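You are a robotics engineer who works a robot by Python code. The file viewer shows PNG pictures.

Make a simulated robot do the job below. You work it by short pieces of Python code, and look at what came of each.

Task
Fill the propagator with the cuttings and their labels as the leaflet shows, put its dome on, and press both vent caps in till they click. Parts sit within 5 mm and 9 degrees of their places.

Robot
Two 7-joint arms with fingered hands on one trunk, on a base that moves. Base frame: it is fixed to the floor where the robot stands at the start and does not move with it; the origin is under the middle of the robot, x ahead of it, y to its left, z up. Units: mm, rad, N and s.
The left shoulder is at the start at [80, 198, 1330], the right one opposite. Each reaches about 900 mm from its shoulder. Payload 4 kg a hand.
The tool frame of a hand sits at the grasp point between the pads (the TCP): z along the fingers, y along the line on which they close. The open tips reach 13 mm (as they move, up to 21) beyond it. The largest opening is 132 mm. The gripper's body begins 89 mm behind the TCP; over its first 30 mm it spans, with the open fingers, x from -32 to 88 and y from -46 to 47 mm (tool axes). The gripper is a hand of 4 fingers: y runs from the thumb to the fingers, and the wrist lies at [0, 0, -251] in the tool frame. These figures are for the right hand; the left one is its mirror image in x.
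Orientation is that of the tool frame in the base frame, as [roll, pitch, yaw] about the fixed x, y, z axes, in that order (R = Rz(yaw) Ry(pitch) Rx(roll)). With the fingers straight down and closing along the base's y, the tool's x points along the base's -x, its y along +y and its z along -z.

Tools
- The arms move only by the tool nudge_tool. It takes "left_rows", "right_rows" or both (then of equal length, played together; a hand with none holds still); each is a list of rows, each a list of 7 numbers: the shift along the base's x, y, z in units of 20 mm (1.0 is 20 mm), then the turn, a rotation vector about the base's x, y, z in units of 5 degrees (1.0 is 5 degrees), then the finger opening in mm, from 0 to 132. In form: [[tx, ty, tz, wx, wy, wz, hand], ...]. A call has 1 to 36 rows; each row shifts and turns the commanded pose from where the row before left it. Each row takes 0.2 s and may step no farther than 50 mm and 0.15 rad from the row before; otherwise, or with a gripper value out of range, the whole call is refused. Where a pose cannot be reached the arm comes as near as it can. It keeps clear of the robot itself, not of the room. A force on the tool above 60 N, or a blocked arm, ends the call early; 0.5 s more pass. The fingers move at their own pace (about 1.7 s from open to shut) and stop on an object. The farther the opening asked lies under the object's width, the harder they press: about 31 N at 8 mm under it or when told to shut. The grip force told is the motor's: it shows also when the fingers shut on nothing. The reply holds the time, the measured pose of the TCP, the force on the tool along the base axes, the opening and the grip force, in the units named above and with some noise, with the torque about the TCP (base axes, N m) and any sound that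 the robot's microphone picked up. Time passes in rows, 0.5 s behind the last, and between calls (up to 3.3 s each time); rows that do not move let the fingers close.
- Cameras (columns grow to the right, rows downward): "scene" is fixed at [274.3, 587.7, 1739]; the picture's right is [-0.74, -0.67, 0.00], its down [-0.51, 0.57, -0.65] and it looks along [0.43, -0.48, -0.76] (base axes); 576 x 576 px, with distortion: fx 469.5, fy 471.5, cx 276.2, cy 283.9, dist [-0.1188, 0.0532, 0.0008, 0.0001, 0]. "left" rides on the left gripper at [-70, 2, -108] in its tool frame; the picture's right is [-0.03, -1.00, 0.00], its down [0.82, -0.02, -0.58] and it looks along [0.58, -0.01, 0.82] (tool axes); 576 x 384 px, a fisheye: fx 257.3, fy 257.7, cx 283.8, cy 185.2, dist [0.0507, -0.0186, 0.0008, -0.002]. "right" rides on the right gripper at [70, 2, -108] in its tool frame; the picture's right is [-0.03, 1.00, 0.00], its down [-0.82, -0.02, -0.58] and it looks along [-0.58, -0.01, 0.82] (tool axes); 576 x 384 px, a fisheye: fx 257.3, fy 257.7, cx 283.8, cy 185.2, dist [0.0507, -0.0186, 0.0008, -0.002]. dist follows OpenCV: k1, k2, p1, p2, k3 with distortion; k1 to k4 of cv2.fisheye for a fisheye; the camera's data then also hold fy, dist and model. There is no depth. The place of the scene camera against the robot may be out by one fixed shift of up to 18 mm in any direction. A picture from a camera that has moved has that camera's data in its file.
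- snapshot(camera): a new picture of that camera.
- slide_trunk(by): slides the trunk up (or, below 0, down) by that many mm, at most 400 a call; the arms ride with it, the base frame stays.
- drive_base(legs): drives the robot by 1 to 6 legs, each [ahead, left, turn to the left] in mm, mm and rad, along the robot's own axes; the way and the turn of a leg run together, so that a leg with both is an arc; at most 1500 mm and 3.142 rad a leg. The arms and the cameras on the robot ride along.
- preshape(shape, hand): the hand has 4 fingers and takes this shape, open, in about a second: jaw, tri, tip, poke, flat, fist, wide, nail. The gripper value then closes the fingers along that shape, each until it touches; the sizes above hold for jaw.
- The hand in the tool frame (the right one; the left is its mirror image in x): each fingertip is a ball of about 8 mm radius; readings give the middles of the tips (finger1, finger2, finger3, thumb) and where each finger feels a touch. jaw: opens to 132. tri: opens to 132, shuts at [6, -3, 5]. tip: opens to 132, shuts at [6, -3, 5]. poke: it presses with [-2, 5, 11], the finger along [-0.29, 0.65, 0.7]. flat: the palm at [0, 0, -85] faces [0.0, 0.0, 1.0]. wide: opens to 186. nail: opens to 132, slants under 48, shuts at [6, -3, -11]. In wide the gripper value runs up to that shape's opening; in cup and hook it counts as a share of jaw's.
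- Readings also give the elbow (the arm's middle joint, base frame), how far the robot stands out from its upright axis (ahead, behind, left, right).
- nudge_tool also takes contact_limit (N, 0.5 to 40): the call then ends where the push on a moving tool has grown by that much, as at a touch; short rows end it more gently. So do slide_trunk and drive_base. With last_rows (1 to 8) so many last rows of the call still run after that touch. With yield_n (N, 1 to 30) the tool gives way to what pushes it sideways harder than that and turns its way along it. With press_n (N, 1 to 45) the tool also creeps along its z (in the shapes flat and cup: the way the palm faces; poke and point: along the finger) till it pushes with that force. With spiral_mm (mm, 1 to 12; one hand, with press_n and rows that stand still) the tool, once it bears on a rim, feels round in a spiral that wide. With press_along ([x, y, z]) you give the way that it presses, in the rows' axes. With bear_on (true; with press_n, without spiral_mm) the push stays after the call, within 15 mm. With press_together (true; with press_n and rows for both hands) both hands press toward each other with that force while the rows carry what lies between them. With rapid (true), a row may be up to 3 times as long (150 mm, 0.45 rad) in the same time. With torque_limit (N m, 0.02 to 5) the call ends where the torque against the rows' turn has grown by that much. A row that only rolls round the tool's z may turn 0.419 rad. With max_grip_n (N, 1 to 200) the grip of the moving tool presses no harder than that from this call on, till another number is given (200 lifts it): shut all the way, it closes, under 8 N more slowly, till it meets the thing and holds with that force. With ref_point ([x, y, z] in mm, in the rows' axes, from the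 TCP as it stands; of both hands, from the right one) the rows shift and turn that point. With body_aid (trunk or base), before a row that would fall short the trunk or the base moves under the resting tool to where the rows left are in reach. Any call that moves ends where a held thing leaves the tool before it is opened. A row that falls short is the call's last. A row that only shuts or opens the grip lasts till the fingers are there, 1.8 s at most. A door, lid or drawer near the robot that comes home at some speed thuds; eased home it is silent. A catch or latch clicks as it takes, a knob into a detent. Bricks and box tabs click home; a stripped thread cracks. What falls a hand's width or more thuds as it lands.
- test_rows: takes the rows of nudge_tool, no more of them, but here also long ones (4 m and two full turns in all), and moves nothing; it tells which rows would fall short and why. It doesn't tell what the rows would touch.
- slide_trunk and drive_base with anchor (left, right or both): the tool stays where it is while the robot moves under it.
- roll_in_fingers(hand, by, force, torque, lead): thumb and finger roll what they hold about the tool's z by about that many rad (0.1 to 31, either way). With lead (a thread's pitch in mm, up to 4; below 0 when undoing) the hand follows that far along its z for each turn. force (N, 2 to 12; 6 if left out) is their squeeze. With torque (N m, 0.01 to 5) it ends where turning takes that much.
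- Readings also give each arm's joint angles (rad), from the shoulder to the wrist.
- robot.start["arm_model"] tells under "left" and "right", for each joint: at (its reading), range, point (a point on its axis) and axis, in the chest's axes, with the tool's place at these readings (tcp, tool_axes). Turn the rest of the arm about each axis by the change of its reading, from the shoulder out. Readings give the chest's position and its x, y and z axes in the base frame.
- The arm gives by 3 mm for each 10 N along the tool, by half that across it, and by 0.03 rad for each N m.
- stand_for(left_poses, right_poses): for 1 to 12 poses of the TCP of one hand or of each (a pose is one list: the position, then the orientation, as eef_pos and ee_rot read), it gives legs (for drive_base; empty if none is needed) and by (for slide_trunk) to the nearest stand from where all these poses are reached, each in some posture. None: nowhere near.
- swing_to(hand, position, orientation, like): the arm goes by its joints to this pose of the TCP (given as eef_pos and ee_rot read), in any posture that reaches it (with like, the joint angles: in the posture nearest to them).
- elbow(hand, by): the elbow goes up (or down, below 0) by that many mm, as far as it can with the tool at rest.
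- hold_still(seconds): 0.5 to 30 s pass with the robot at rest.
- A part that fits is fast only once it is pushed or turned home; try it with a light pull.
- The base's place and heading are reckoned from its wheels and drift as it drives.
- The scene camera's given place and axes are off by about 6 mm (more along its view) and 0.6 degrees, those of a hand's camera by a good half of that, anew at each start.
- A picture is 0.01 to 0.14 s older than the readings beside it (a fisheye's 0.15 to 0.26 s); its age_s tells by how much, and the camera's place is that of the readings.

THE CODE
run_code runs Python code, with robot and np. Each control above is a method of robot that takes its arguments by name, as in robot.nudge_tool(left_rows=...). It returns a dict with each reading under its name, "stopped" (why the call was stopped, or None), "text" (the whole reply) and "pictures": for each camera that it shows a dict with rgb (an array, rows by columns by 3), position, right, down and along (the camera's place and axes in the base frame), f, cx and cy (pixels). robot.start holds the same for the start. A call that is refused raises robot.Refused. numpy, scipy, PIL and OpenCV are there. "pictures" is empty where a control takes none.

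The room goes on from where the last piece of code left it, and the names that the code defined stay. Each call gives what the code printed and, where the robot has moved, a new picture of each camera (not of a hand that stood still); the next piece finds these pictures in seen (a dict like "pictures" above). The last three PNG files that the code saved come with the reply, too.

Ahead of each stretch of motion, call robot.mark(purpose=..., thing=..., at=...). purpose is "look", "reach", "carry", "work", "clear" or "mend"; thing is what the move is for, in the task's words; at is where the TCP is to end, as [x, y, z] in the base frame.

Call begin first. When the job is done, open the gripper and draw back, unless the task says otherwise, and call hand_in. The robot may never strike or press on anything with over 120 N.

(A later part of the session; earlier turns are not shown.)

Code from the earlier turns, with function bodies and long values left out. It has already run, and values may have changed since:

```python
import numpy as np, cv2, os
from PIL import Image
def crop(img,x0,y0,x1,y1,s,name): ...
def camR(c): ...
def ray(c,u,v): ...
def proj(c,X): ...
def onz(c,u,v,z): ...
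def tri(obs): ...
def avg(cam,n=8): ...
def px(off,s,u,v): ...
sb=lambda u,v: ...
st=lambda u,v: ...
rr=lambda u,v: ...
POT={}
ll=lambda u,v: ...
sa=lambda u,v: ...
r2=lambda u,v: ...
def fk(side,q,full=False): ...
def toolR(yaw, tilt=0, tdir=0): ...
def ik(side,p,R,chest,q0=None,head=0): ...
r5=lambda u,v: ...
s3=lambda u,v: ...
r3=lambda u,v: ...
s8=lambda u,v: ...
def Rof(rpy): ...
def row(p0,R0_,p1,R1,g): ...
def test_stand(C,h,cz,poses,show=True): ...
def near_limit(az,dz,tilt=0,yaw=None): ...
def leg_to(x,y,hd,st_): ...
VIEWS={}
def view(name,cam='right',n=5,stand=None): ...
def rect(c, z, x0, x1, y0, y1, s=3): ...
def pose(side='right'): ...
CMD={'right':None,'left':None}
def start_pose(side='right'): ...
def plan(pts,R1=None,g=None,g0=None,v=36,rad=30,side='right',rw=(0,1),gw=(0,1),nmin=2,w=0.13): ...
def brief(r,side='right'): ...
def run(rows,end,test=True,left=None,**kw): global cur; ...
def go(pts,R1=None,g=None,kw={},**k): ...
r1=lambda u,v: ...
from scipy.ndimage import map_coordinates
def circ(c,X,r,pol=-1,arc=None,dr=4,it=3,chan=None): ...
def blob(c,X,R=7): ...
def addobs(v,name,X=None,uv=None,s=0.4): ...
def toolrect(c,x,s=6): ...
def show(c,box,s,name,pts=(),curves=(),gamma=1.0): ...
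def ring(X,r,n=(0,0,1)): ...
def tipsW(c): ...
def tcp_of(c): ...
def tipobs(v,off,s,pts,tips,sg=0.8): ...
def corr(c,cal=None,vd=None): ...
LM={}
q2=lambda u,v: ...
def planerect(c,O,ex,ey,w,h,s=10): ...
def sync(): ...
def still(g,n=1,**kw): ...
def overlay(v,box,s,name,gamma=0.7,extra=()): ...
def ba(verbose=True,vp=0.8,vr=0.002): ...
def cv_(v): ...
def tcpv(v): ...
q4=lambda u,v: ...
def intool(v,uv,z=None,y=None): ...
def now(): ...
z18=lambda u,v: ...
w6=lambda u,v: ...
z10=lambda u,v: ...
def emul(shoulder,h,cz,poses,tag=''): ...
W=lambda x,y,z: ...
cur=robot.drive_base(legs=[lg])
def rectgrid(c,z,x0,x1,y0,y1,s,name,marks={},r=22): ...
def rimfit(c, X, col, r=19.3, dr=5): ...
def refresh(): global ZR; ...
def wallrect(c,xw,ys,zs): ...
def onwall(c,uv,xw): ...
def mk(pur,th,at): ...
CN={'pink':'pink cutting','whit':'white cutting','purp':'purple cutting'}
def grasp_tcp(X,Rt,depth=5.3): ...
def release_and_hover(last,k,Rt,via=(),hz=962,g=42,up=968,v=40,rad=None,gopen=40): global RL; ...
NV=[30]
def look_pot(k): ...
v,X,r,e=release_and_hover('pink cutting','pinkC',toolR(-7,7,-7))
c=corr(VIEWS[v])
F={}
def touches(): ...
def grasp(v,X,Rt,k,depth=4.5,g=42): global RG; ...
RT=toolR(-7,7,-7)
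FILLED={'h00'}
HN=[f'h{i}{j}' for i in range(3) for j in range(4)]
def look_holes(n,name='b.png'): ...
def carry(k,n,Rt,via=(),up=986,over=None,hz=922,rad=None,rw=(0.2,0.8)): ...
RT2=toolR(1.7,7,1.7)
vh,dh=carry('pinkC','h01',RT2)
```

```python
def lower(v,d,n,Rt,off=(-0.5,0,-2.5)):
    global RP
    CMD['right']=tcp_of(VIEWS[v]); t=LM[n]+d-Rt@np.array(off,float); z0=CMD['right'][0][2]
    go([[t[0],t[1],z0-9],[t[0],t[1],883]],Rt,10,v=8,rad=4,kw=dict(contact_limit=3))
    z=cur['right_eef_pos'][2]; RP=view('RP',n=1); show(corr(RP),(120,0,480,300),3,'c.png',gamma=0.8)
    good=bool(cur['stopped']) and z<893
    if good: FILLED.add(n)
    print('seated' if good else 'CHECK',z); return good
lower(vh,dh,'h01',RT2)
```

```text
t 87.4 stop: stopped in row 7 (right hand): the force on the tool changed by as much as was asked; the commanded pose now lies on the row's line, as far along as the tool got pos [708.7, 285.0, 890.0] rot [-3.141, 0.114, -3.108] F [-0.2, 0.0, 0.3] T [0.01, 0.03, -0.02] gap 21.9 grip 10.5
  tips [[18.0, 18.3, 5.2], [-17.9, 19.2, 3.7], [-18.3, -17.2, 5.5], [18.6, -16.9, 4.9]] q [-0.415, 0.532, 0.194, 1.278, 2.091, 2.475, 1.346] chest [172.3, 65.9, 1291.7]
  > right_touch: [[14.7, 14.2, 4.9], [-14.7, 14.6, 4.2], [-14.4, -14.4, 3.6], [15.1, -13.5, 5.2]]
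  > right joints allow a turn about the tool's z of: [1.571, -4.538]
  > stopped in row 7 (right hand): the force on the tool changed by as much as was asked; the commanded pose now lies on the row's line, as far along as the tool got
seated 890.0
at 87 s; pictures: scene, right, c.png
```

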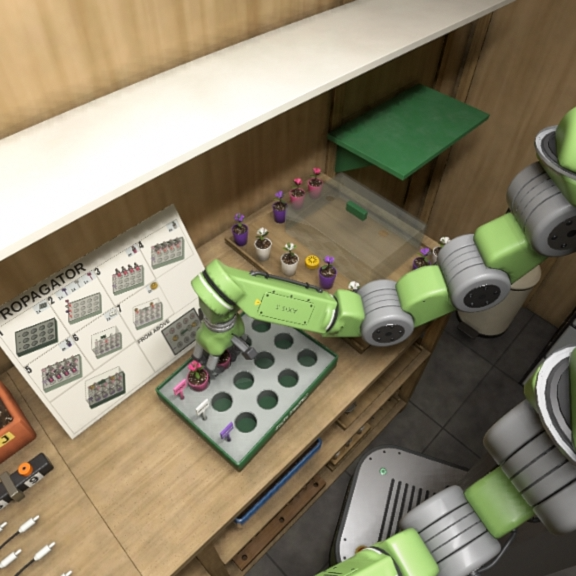

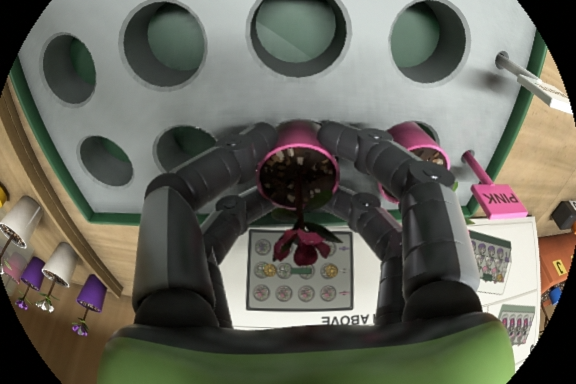

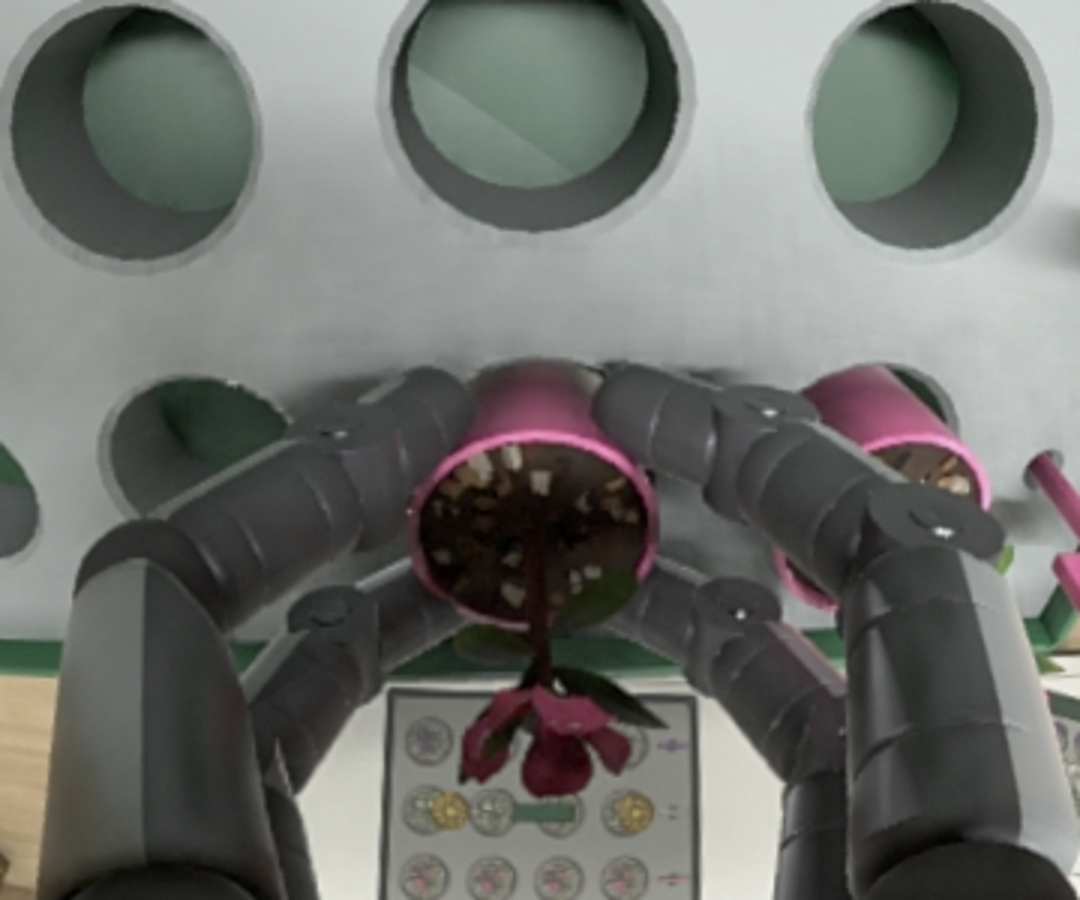

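```python
def release_and_hover(last,k,Rt,via=(),hz=962,g=42,up=968,v=42,rad=None,gopen=37,rw=(0.2,0.85)):
    global RL
    p,R=now(); mk('clear',last,[p[0],p[1],up])
    run([[0,0,0.06,0,0,0,float(gopen)]],(p+[0,0,1.2],R,float(gopen)),test=False)
    RL=view('RL',n=1); show(corr(RL),(150,60,440,290),3,'c.png',gamma=0.7)
    t=grasp_tcp(POT[k],Rt); mk('reach',CN[k[:4]],t)
    prev=np.array(via[-1] if via else p,float); u=(prev-t)[:2]; u=u/np.linalg.norm(u)*10
    pts=[[p[0],p[1],up],*via,[t[0]+u[0],t[1]+u[1],max(hz,up)+2],[t[0],t[1],hz]]
    go(pts,Rt,g,v=v,rad=rad or [12]+[70]*len(via)+[10],rw=rw,gw=(0.2,0.6))
    return look_pot(k)
def fine(k,X,r,e): return np.linalg.norm((X-POT[k])[:2])<6 and e<0.4 and abs(r-19)<1
RT=toolR(-7,7,-7)
v,X,r,e=release_and_hover('pink cutting','pinkB',RT)
Image.open('a.png').save('b.png')
if fine('pinkB',X,r,e): ok=grasp(v,X,RT,'pinkB')
```

```text
t 88.1 stop: None pos [707.6, 284.5, 890.8] rot [-3.133, 0.123, -3.107] F [0.4, -1.3, -0.2] T [-0.01, -0.01, -0.01] gap 25.9 grip 0.0
  tips [[16.9, 20.3, 4.4], [-18.1, 20.7, 5.1], [-18.4, -20.9, 4.9], [19.1, -18.7, 4.1]] q [-0.421, 0.534, 0.195, 1.274, 2.077, 2.478, 1.344] chest [172.1, 65.9, 1291.7]
  > right_touch: [[14.1, 14.8, 5.1], [-13.1, 15.4, 3.6], [-14.0, -15.0, 3.5], [13.8, -15.4, 4.7]]
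  > right joints allow a turn about the tool's z of: [1.571, -4.538]
t 92.1 stop: None pos [938.3, -224.9, 961.8] rot [-3.135, 0.129, 3.015] F [0.2, 0.1, 0.5] T [0.04, 0.01, 0.01] gap 42.6 grip 0.1
  tips [[18.0, 29.4, 5.3], [-18.5, 27.9, 4.7], [-17.9, -29.5, 5.2], [17.9, -29.3, 5.1]] q [0.607, 0.911, 0.18, 0.82, 2.351, 2.232, 0.686] chest [174.4, 61.6, 1294.0]
  > right joints allow a turn about the tool's z of: [2.269, -3.84]
R33 pinkB seen [ 939.1 -224.2  894.4] off [ 2.2 -2.4 -0. ] r 18.8 e 0.22
t 95.6 stop: None pos [936.7, -221.4, 896.8] rot [-3.141, 0.118, 3.023] F [0.5, 0.0, -0.5] T [-0.02, 0.06, -0.03] gap 25.7 grip 10.2
  tips [[17.4, 18.3, 3.3], [-17.4, 18.1, 4.3], [-17.8, -19.1, 3.9], [18.8, -17.7, 3.9]] q [0.604, 0.909, 0.066, 0.784, 2.485, 2.011, 0.81] chest [174.4, 61.7, 1294.0]
  > right_mean force: [-0.14, -0.03, 0.17]
  > right_touch: [[15.0, 14.3, 4.0], [-13.5, 14.8, 3.0], [-14.8, -14.9, 3.0], [14.7, -15.1, 3.8]]
  > right joints allow a turn about the tool's z of: [2.094, -3.84]
touches 4 rim in tool [-0.4 -0.6 -2.5] r 19.1 e 0.19
at 96 s; pictures: scene, right, c.png, b.png, a.png
```

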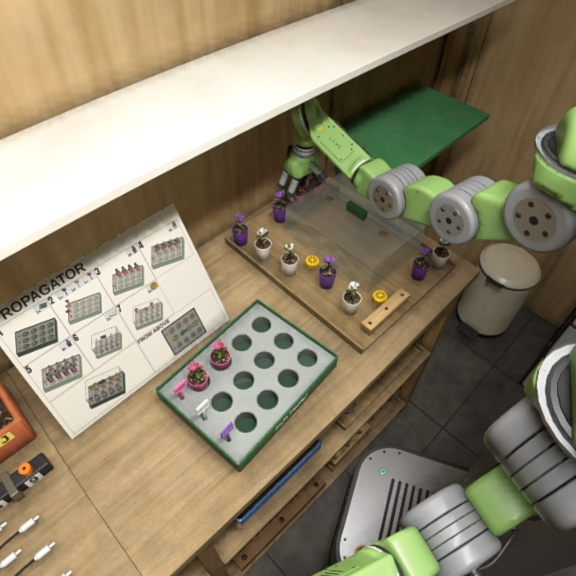

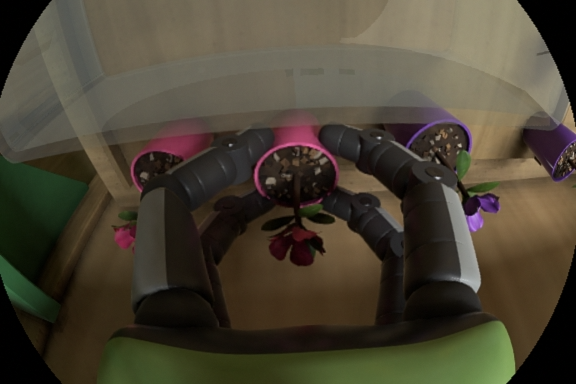

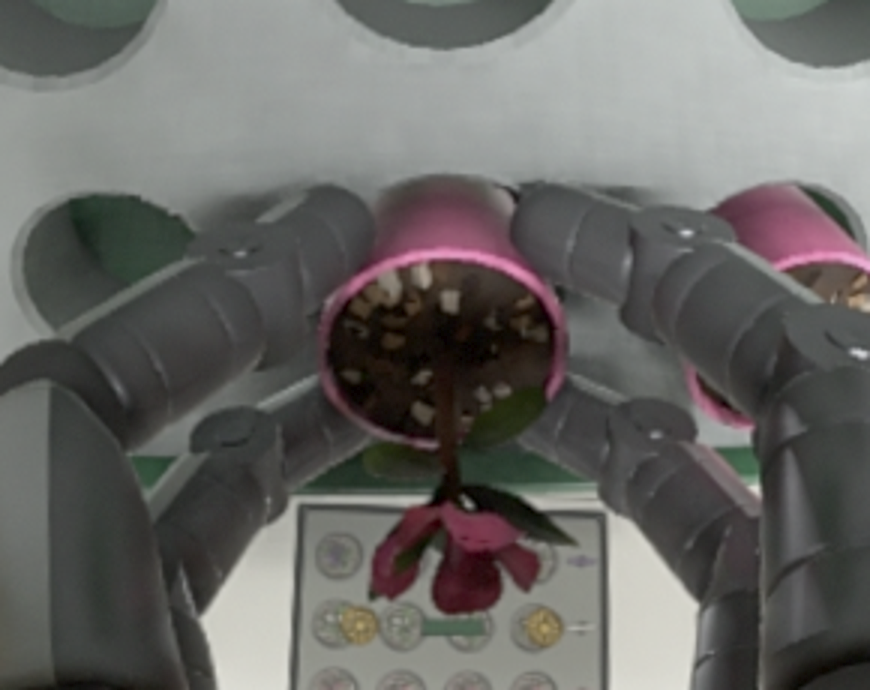

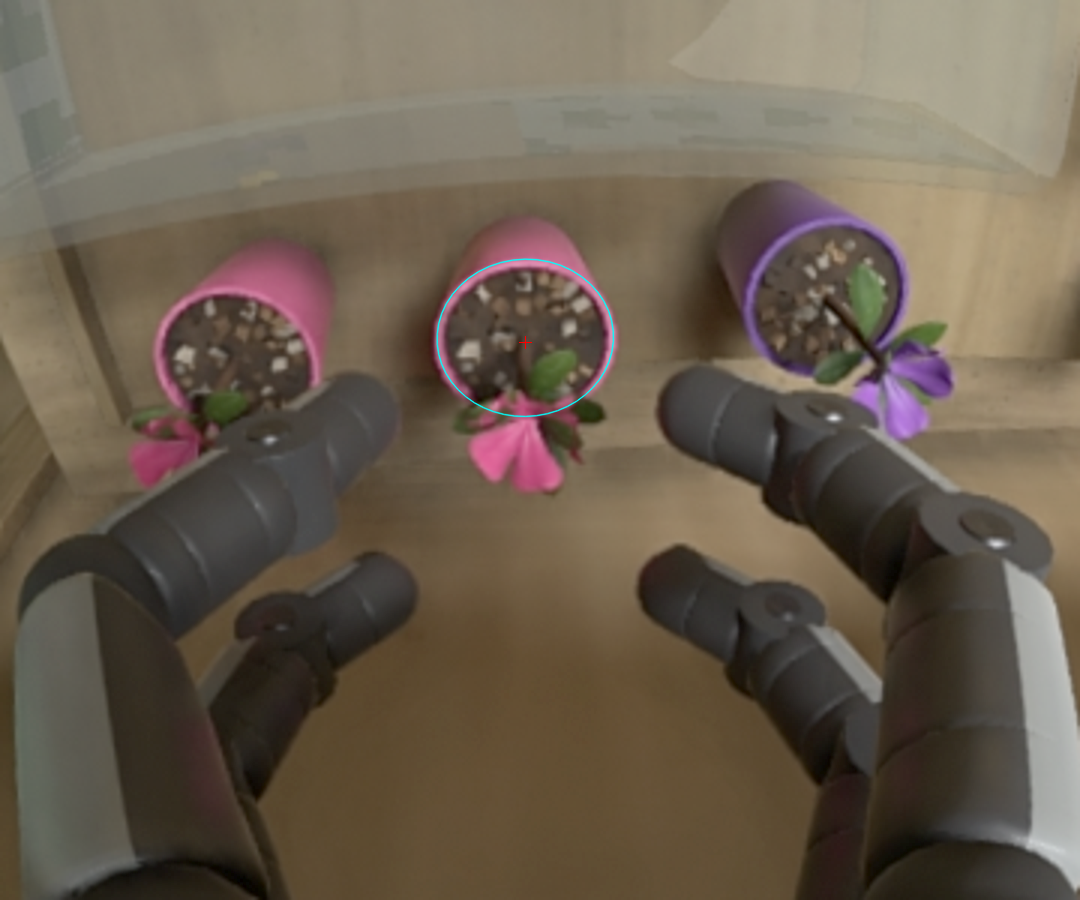

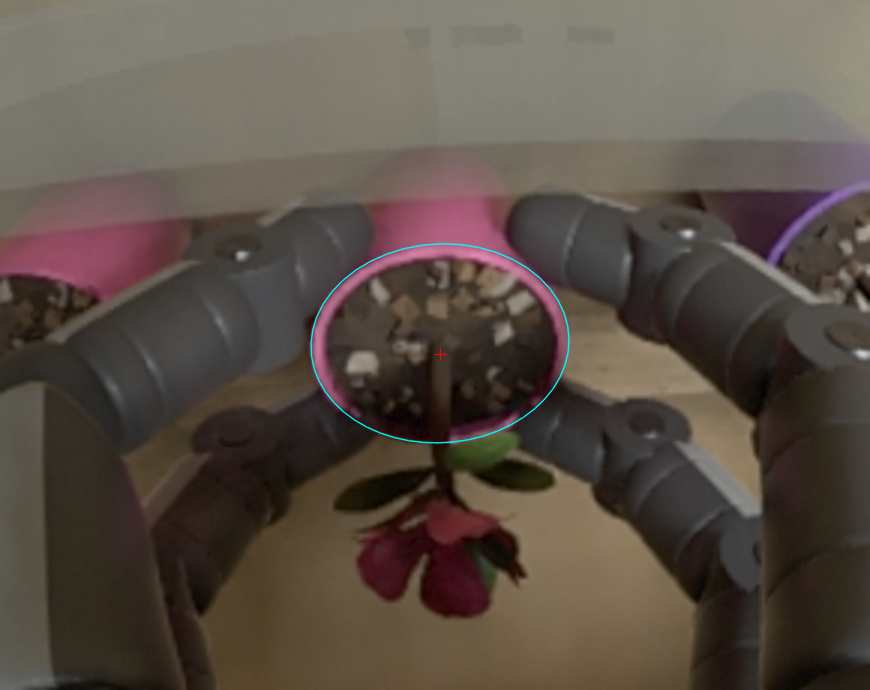

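```python
def release_and_hover(last,k,Rt,via=(),hz=962,g=42,up=968,v=42,rad=None,gopen=37,rw=(0.2,0.85)):
    global RL
    p,R=now(); mk('clear',last,[p[0],p[1],up])
    still(gopen,1)
    RL=view('RL',n=1); show(corr(RL),(150,60,440,290),3,'c.png',gamma=0.7)
    if cur['right_finger_gap']<31: raise RuntimeError('not open')
    t=grasp_tcp(POT[k],Rt); mk('reach',CN[k[:4]],t)
    prev=np.array(via[-1] if via else p,float); u=(prev-t)[:2]; u=u/np.linalg.norm(u)*10
    pts=[[p[0],p[1],up],*via,[t[0]+u[0],t[1]+u[1],max(hz,up)+2],[t[0],t[1],hz]]
    go(pts,Rt,g,v=v,rad=rad or [12]+[70]*len(via)+[10],rw=rw,gw=(0.2,0.6))
    o=look_pot(k); os.replace('a.png','b.png'); return o
assert ok
vh,dh=carry('pinkB','h02',RT2)
if dh is not None and np.linalg.norm(dh)<8: lower(vh,dh,'h02',RT2)
```

```text
t 100.4 stop: None pos [711.1, 223.0, 921.8] rot [3.141, 0.12, -3.114] F [-0.6, 0.2, -0.2] T [-0.01, -0.02, 0.0] gap 25.4 grip 10.1
  tips [[17.4, 18.3, 3.3], [-17.4, 18.1, 4.3], [-17.3, -18.3, 3.6], [18.8, -17.7, 3.9]] q [-0.323, 0.271, 0.579, 1.257, 1.922, 2.686, 1.08] chest [171.8, 65.0, 1292.6]
  > right_touch: [[14.3, 13.5, 3.4], [-15.1, 13.8, 2.7], [-15.3, -15.0, 2.4], [15.5, -13.1, 3.3]]
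  > right joints allow a turn about the tool's z of: [2.094, -4.538]
R34 coarse [ 3.  -1.5  0. ] [('h10', [2.6, -1.8], 21.3), ('h11', [2.3, -2.1], 21.4), ('h12', [2.6, -2.3], 21.3), ('h13', [2.6, -2.5], 21.3)] -> [ 2.6 -2.2  0. ]
t 102.7 stop: stopped in row 7 (right hand): the force on the tool changed by as much as was asked; the commanded pose now lies on the row's line, as far along as the tool got pos [711.5, 219.8, 890.4] rot [3.14, 0.12, -3.114] F [-0.1, 0.3, 1.0] T [0.03, 0.01, -0.04] gap 25.4 grip 9.6
  tips [[17.4, 18.3, 3.3], [-17.4, 18.1, 4.3], [-17.3, -18.3, 3.6], [18.8, -17.7, 3.9]] q [-0.318, 0.281, 0.457, 1.314, 2.035, 2.555, 1.19] chest [172.0, 65.2, 1292.5]
  > right_touch: [[14.8, 14.0, 4.5], [-14.8, 13.8, 3.2], [-15.7, -15.0, 3.3], [15.0, -14.0, 3.8]]
  > right joints allow a turn about the tool's z of: [1.92, -4.538]
  > stopped in row 7 (right hand): the force on the tool changed by as much as was asked; the commanded pose now lies on the row's line, as far along as the tool got
seated 890.4
at 103 s; pictures: scene, right, b.png, c.png
```

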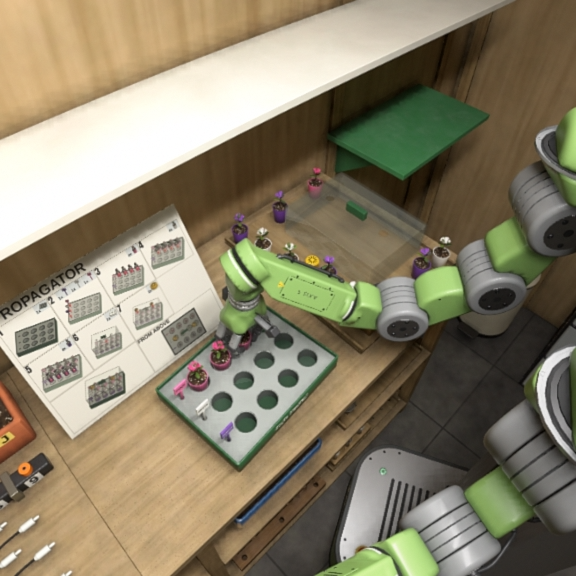

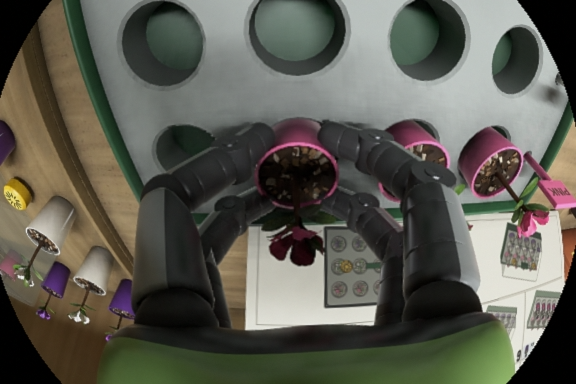

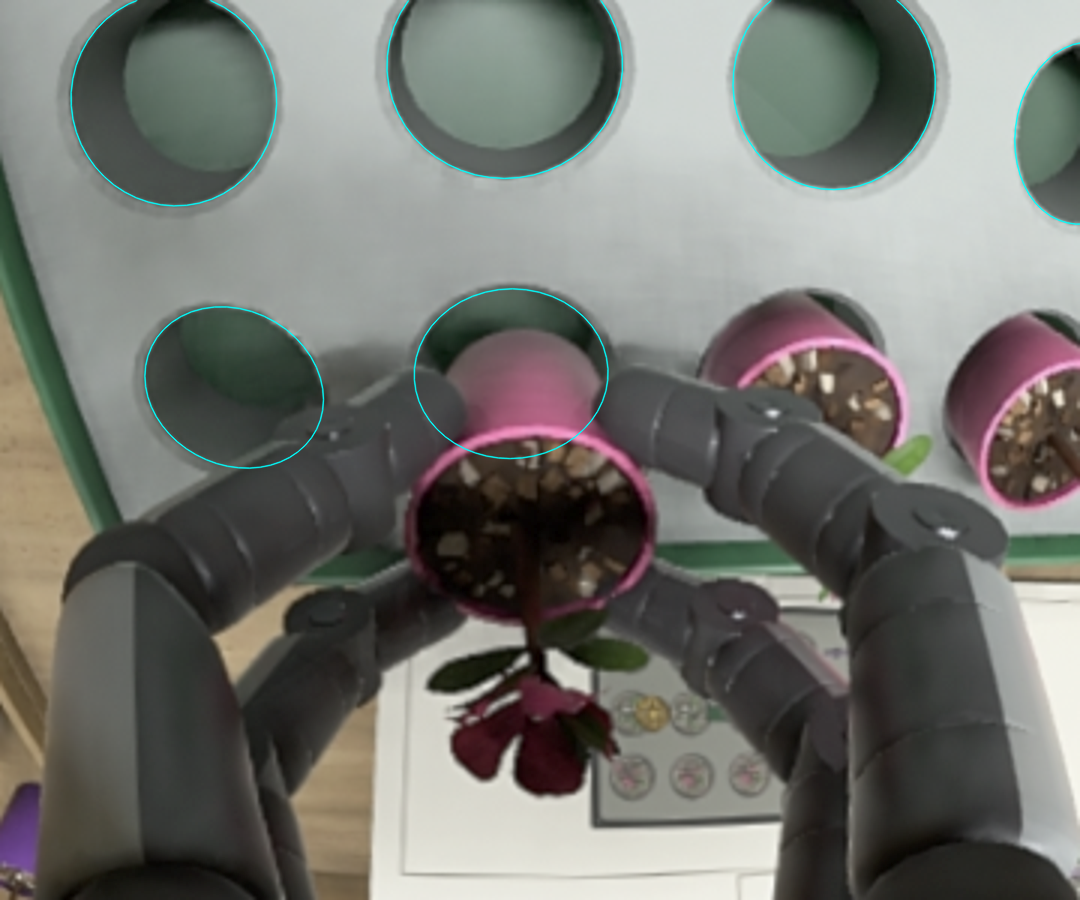

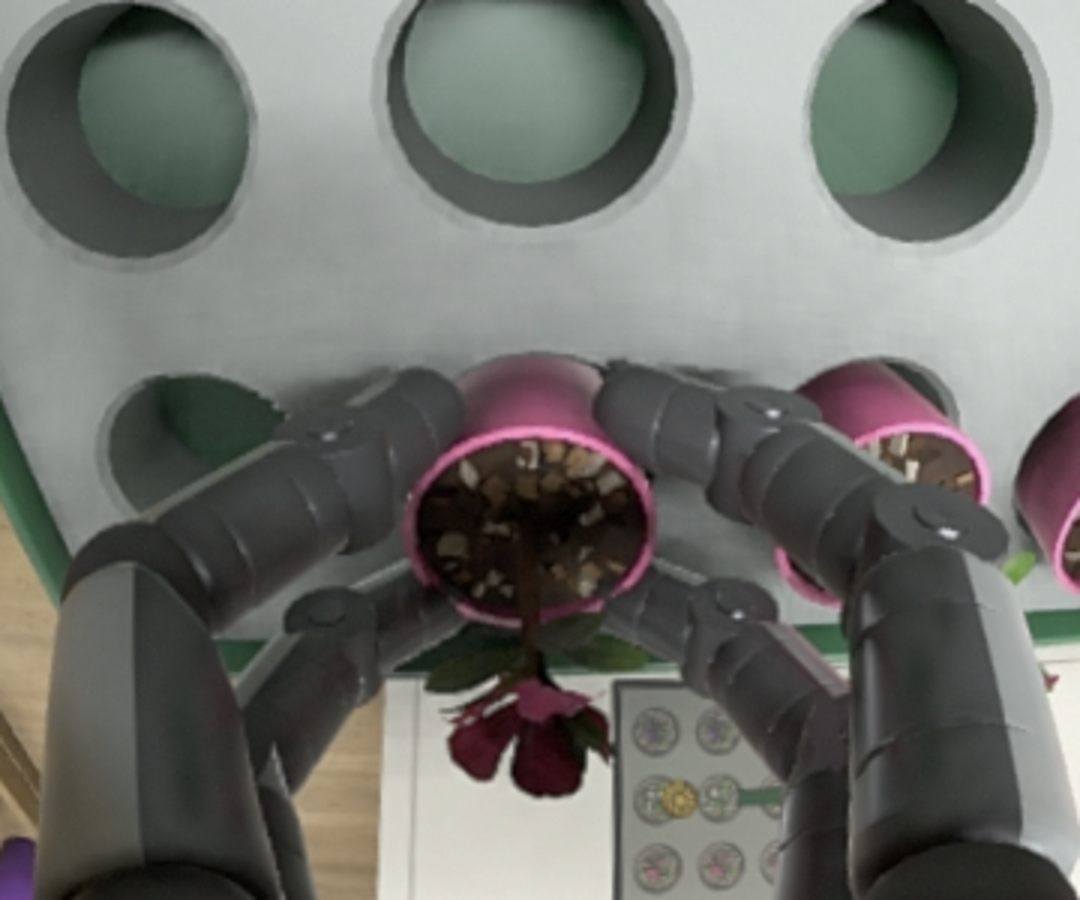

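```python
RT=toolR(-7,7,-7); ok=False
v,X,r,e=release_and_hover('pink cutting','pinkA',RT)
if fine('pinkA',X,r,e): ok=grasp(v,X,RT,'pinkA')
```

```text
t 104.2 stop: None pos [711.6, 219.5, 890.6] rot [3.141, 0.121, -3.114] F [0.4, 0.1, 0.1] T [0.01, -0.03, -0.02] gap 36.3 grip 0.0
  tips [[17.6, 25.4, 4.5], [-18.6, 24.5, 4.2], [-17.5, -25.5, 4.5], [19.2, -23.7, 3.0]] q [-0.319, 0.279, 0.457, 1.314, 2.033, 2.553, 1.19] chest [171.7, 65.0, 1292.6]
  > right_mean force: [-0.12, 0.2, 0.34]
  > right joints allow a turn about the tool's z of: [1.92, -4.538]
t 108.4 stop: None pos [928.2, -295.8, 959.3] rot [-3.139, 0.122, 3.022] F [0.2, -1.0, -0.1] T [0.03, -0.02, 0.02] gap 40.6 grip 0.0
  tips [[17.8, 28.6, 5.8], [-17.7, 27.8, 6.0], [-18.2, -28.6, 5.8], [18.4, -29.4, 5.7]] q [0.726, 0.972, 0.185, 0.688, 2.428, 2.138, 0.621] chest [173.8, 61.6, 1293.0]
  > right joints allow a turn about the tool's z of: [2.269, -3.665]
R35 pinkA seen [ 931.  -294.3  894.4] off [ 1.3 -1.7  0. ] r 19.0 e 0.16
t 111.9 stop: None pos [930.2, -291.2, 896.9] rot [-3.139, 0.123, 3.022] F [-0.2, 0.6, -0.1] T [-0.01, -0.04, -0.05] gap 26.3 grip 10.0
  tips [[18.3, 20.1, 4.4], [-17.3, 18.1, 4.3], [-18.5, -18.0, 3.9], [19.5, -19.6, 4.3]] q [0.717, 0.976, 0.066, 0.658, 2.545, 1.92, 0.745] chest [173.8, 61.4, 1293.0]
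  > right_mean force: [-0.09, -0.15, 0.34]
  > right_touch: [[14.9, 15.5, 3.9], [-13.9, 14.1, 2.7], [-15.0, -13.9, 2.7], [13.8, -15.7, 3.3]]
  > right joints allow a turn about the tool's z of: [2.269, -3.84]
touches 4 rim in tool [ 0.6 -0.  -2.6] r 19.2 e 0.10
at 112 s; pictures: scene, right, c.png, b.png, a.png
```

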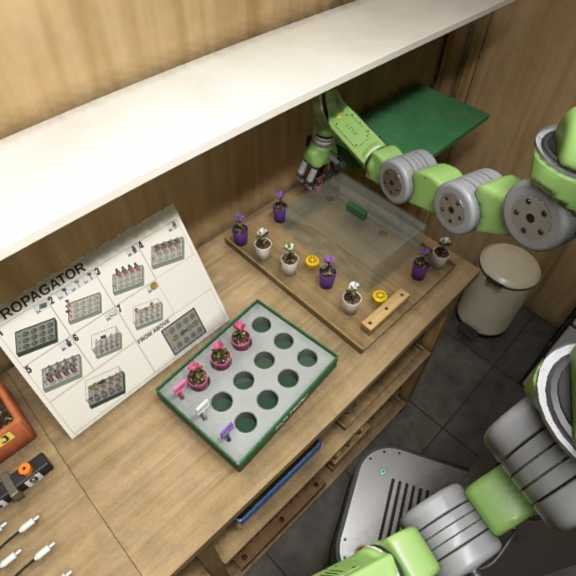

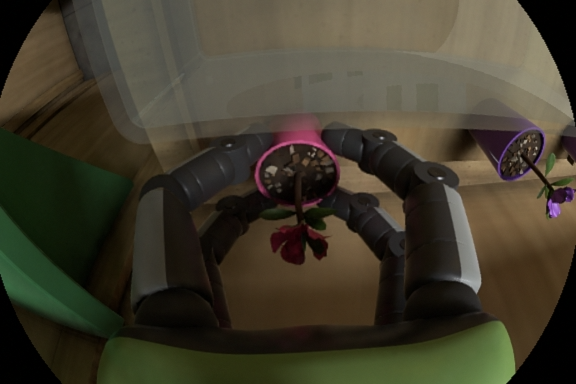

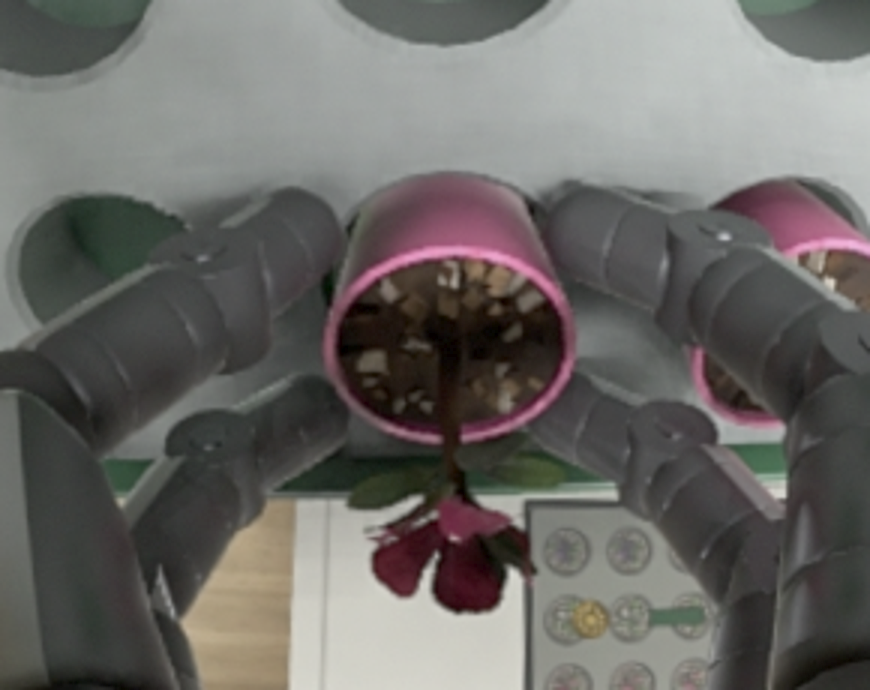

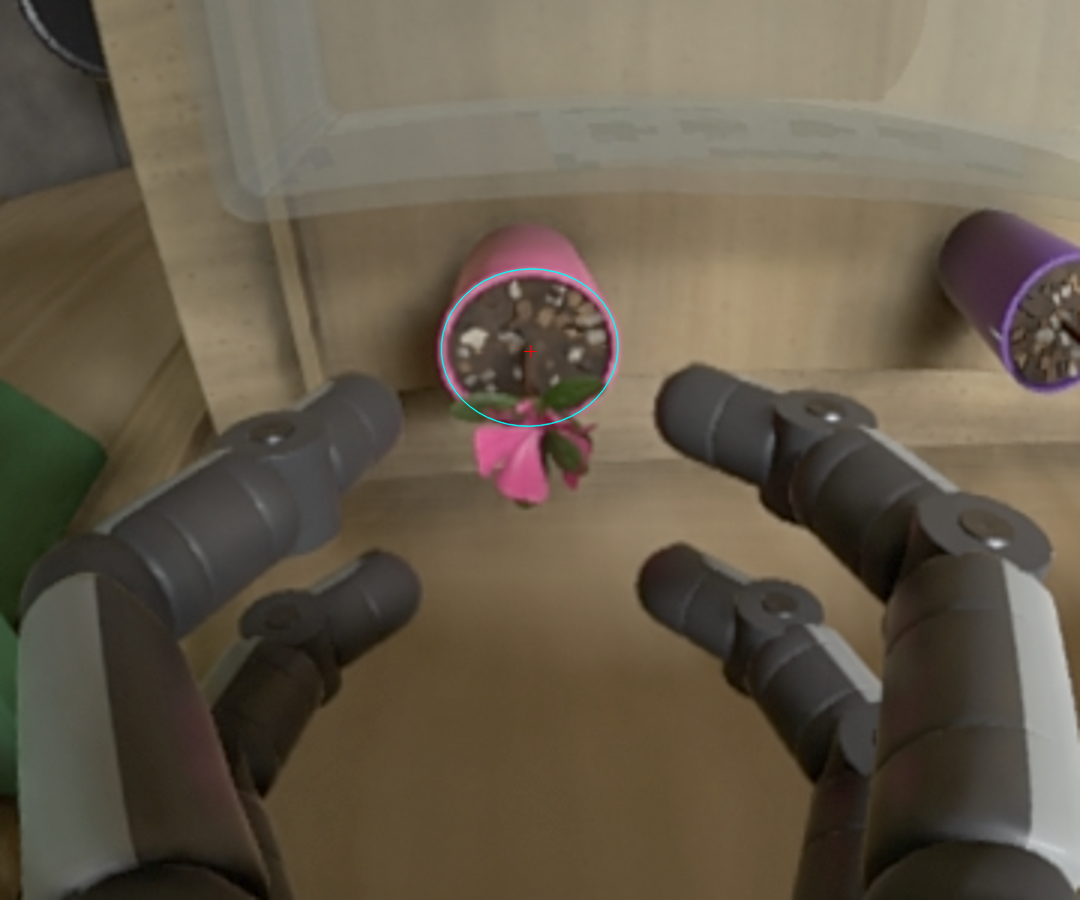

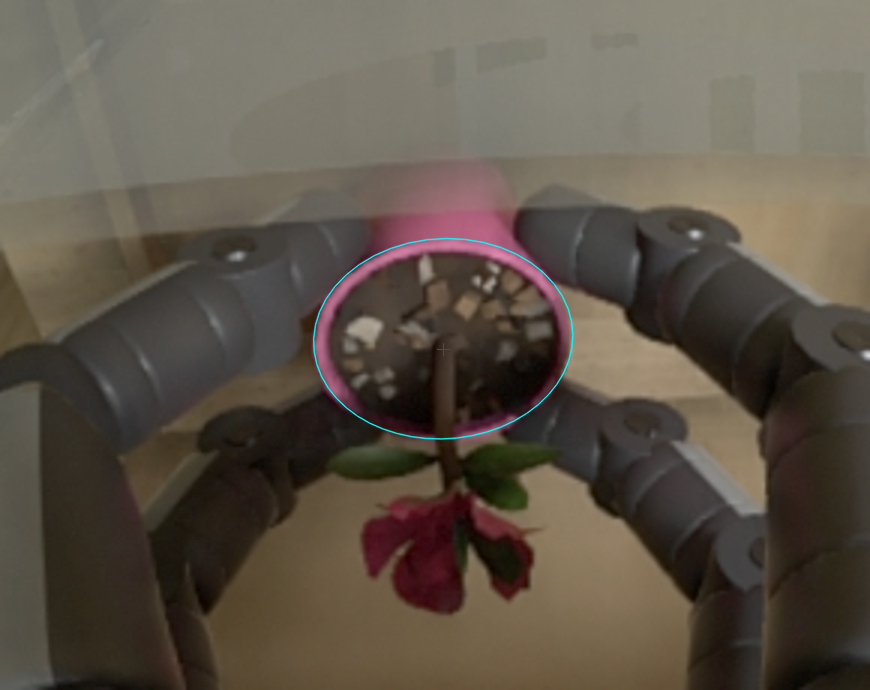

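```python
assert ok
vh,dh=carry('pinkA','h03',RT2,via=[[830,-12,986]],up=987,over=972)
if dh is not None and np.linalg.norm(dh)<8: lower(vh,dh,'h03',RT2)
```

```text
t 116.6 stop: None pos [712.7, 157.9, 921.6] rot [3.138, 0.12, -3.116] F [1.1, 0.7, -1.1] T [0.01, -0.03, 0.02] gap 25.9 grip 9.5
  tips [[17.6, 18.4, 3.2], [-17.4, 16.7, 4.1], [-18.5, -18.0, 3.9], [19.5, -19.6, 4.3]] q [-0.208, 0.07, 0.756, 1.312, 1.876, 2.756, 0.911] chest [172.4, 63.8, 1293.0]
  > right_touch: [[14.8, 14.7, 4.2], [-15.8, 13.9, 3.9], [-14.5, -13.9, 3.6], [14.8, -15.1, 4.3]]
  > right joints allow a turn about the tool's z of: [2.094, -4.363]
R36 coarse [ 0.  -1.5  0. ] [('h11', [0.4, -1.3], 21.4), ('h12', [0.5, -2.0], 21.5), ('h13', [0.6, -2.6], 21.4)] -> [ 0.5 -2.2  0. ]
t 118.9 stop: stopped in row 7 (right hand): the force on the tool changed by as much as was asked; the commanded pose now lies on the row's line, as far along as the tool got pos [713.7, 157.3, 890.8] rot [-3.139, 0.124, -3.113] F [0.4, -0.4, -0.7] T [0.04, 0.03, 0.0] gap 25.9 grip 9.7
  tips [[17.6, 18.4, 3.2], [-17.4, 16.7, 4.1], [-18.5, -18.0, 3.9], [19.5, -19.6, 4.3]] q [-0.209, 0.087, 0.623, 1.361, 2.014, 2.587, 1.056] chest [172.9, 64.2, 1294.7]
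  > right_touch: [[15.4, 14.8, 3.8], [-14.9, 14.2, 4.2], [-14.9, -14.0, 3.8], [14.7, -15.2, 3.6]]
  > right joints allow a turn about the tool's z of: [2.094, -4.363]
  > stopped in row 7 (right hand): the force on the tool changed by as much as was asked; the commanded pose now lies on the row's line, as far along as the tool got
seated 890.8
at 119 s; pictures: scene, right, b.png, c.png
```

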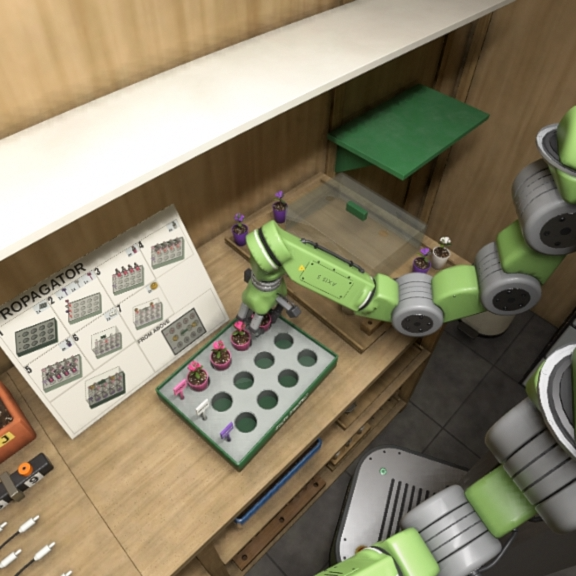

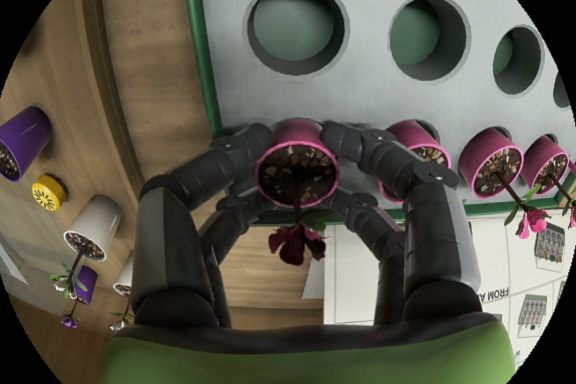

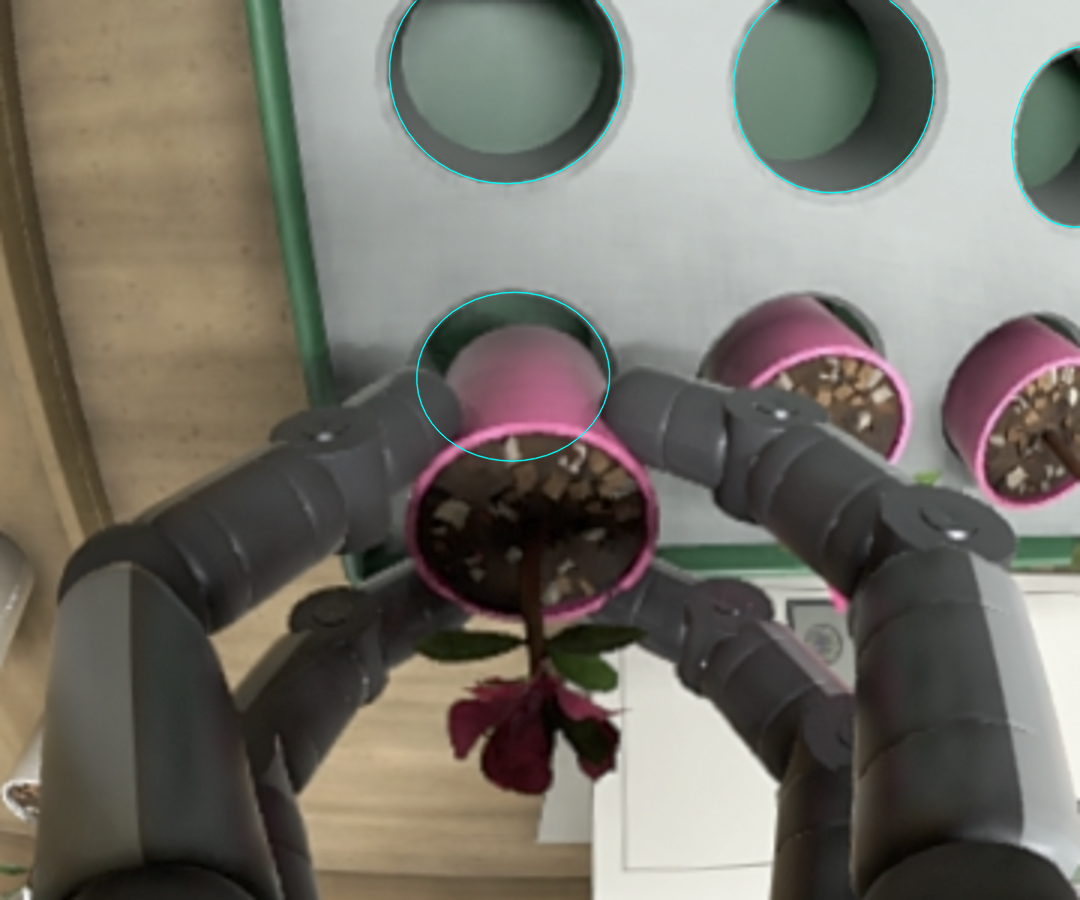

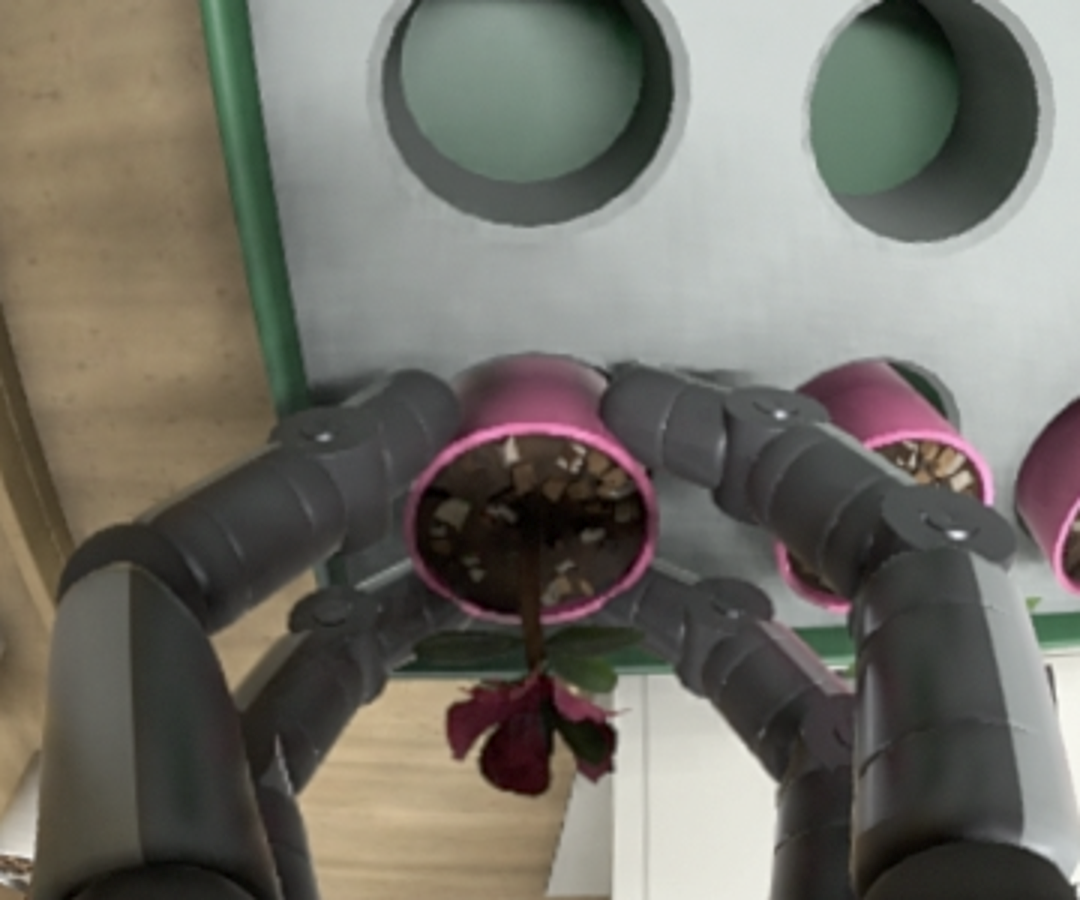

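```python
RT=toolR(90); ok=False
v,X,r,e=release_and_hover('pink cutting','whiteA',RT,rw=(0.28,0.97),v=34)
if fine('whiteA',X,r,e): ok=grasp(v,X,RT,'whiteA',depth=5)
```

```text
t 120.0 stop: None pos [713.6, 157.2, 891.0] rot [-3.139, 0.124, -3.113] F [0.0, 0.5, -0.7] T [0.01, 0.0, 0.01] gap 36.1 grip 0.1
  tips [[18.8, 25.2, 3.9], [-18.3, 22.9, 5.3], [-17.4, -23.5, 4.6], [18.9, -26.1, 4.4]] q [-0.209, 0.087, 0.623, 1.361, 2.014, 2.587, 1.056] chest [172.7, 64.1, 1294.8]
  > right_mean force: [-0.16, -0.01, 0.29]
  > right joints allow a turn about the tool's z of: [2.094, -4.363]
t 124.6 stop: None pos [872.3, -10.6, 962.2] rot [3.139, 0.002, -1.571] F [0.0, 0.5, -0.2] T [0.0, -0.01, -0.03] gap 41.6 grip 0.1
  tips [[18.4, 28.9, 4.8], [-18.4, 28.2, 5.3], [-17.8, -28.5, 5.0], [19.5, -27.6, 5.1]] q [0.248, 0.508, 0.888, 0.487, 2.227, 2.407, -0.773] chest [173.6, 63.9, 1296.4]
  > right joints allow a turn about the tool's z of: [4.014, -2.269]
R37 whiteA seen [870.4 -12.2 894.4] off [-2.2 -2.4 -0.1] r 19.6 e 0.12
t 127.7 stop: None pos [869.4, -11.0, 894.0] rot [-3.135, -0.002, -1.57] F [-0.4, 0.3, 0.0] T [0.02, 0.02, -0.01] gap 22.5 grip 7.4
  tips [[18.6, 19.0, 4.8], [-18.1, 19.4, 4.8], [-17.8, -17.7, 4.4], [19.2, -17.4, 5.2]] q [0.246, 0.469, 0.726, 0.588, 2.353, 2.218, -0.644] chest [173.8, 63.8, 1296.4]
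  > right_mean force: [0.13, -0.16, 0.23]
  > right_touch: [[14.2, 15.6, 3.8], [-14.5, 14.9, 4.1], [-14.7, -13.8, 4.4], [15.3, -13.4, 3.8]]
  > right joints allow a turn about the tool's z of: [3.84, -2.443]
touches 4 rim in tool [-0.8  0.7 -2.5] r 19.6 e 0.10
at 128 s; pictures: scene, right, c.png, b.png, a.png
```

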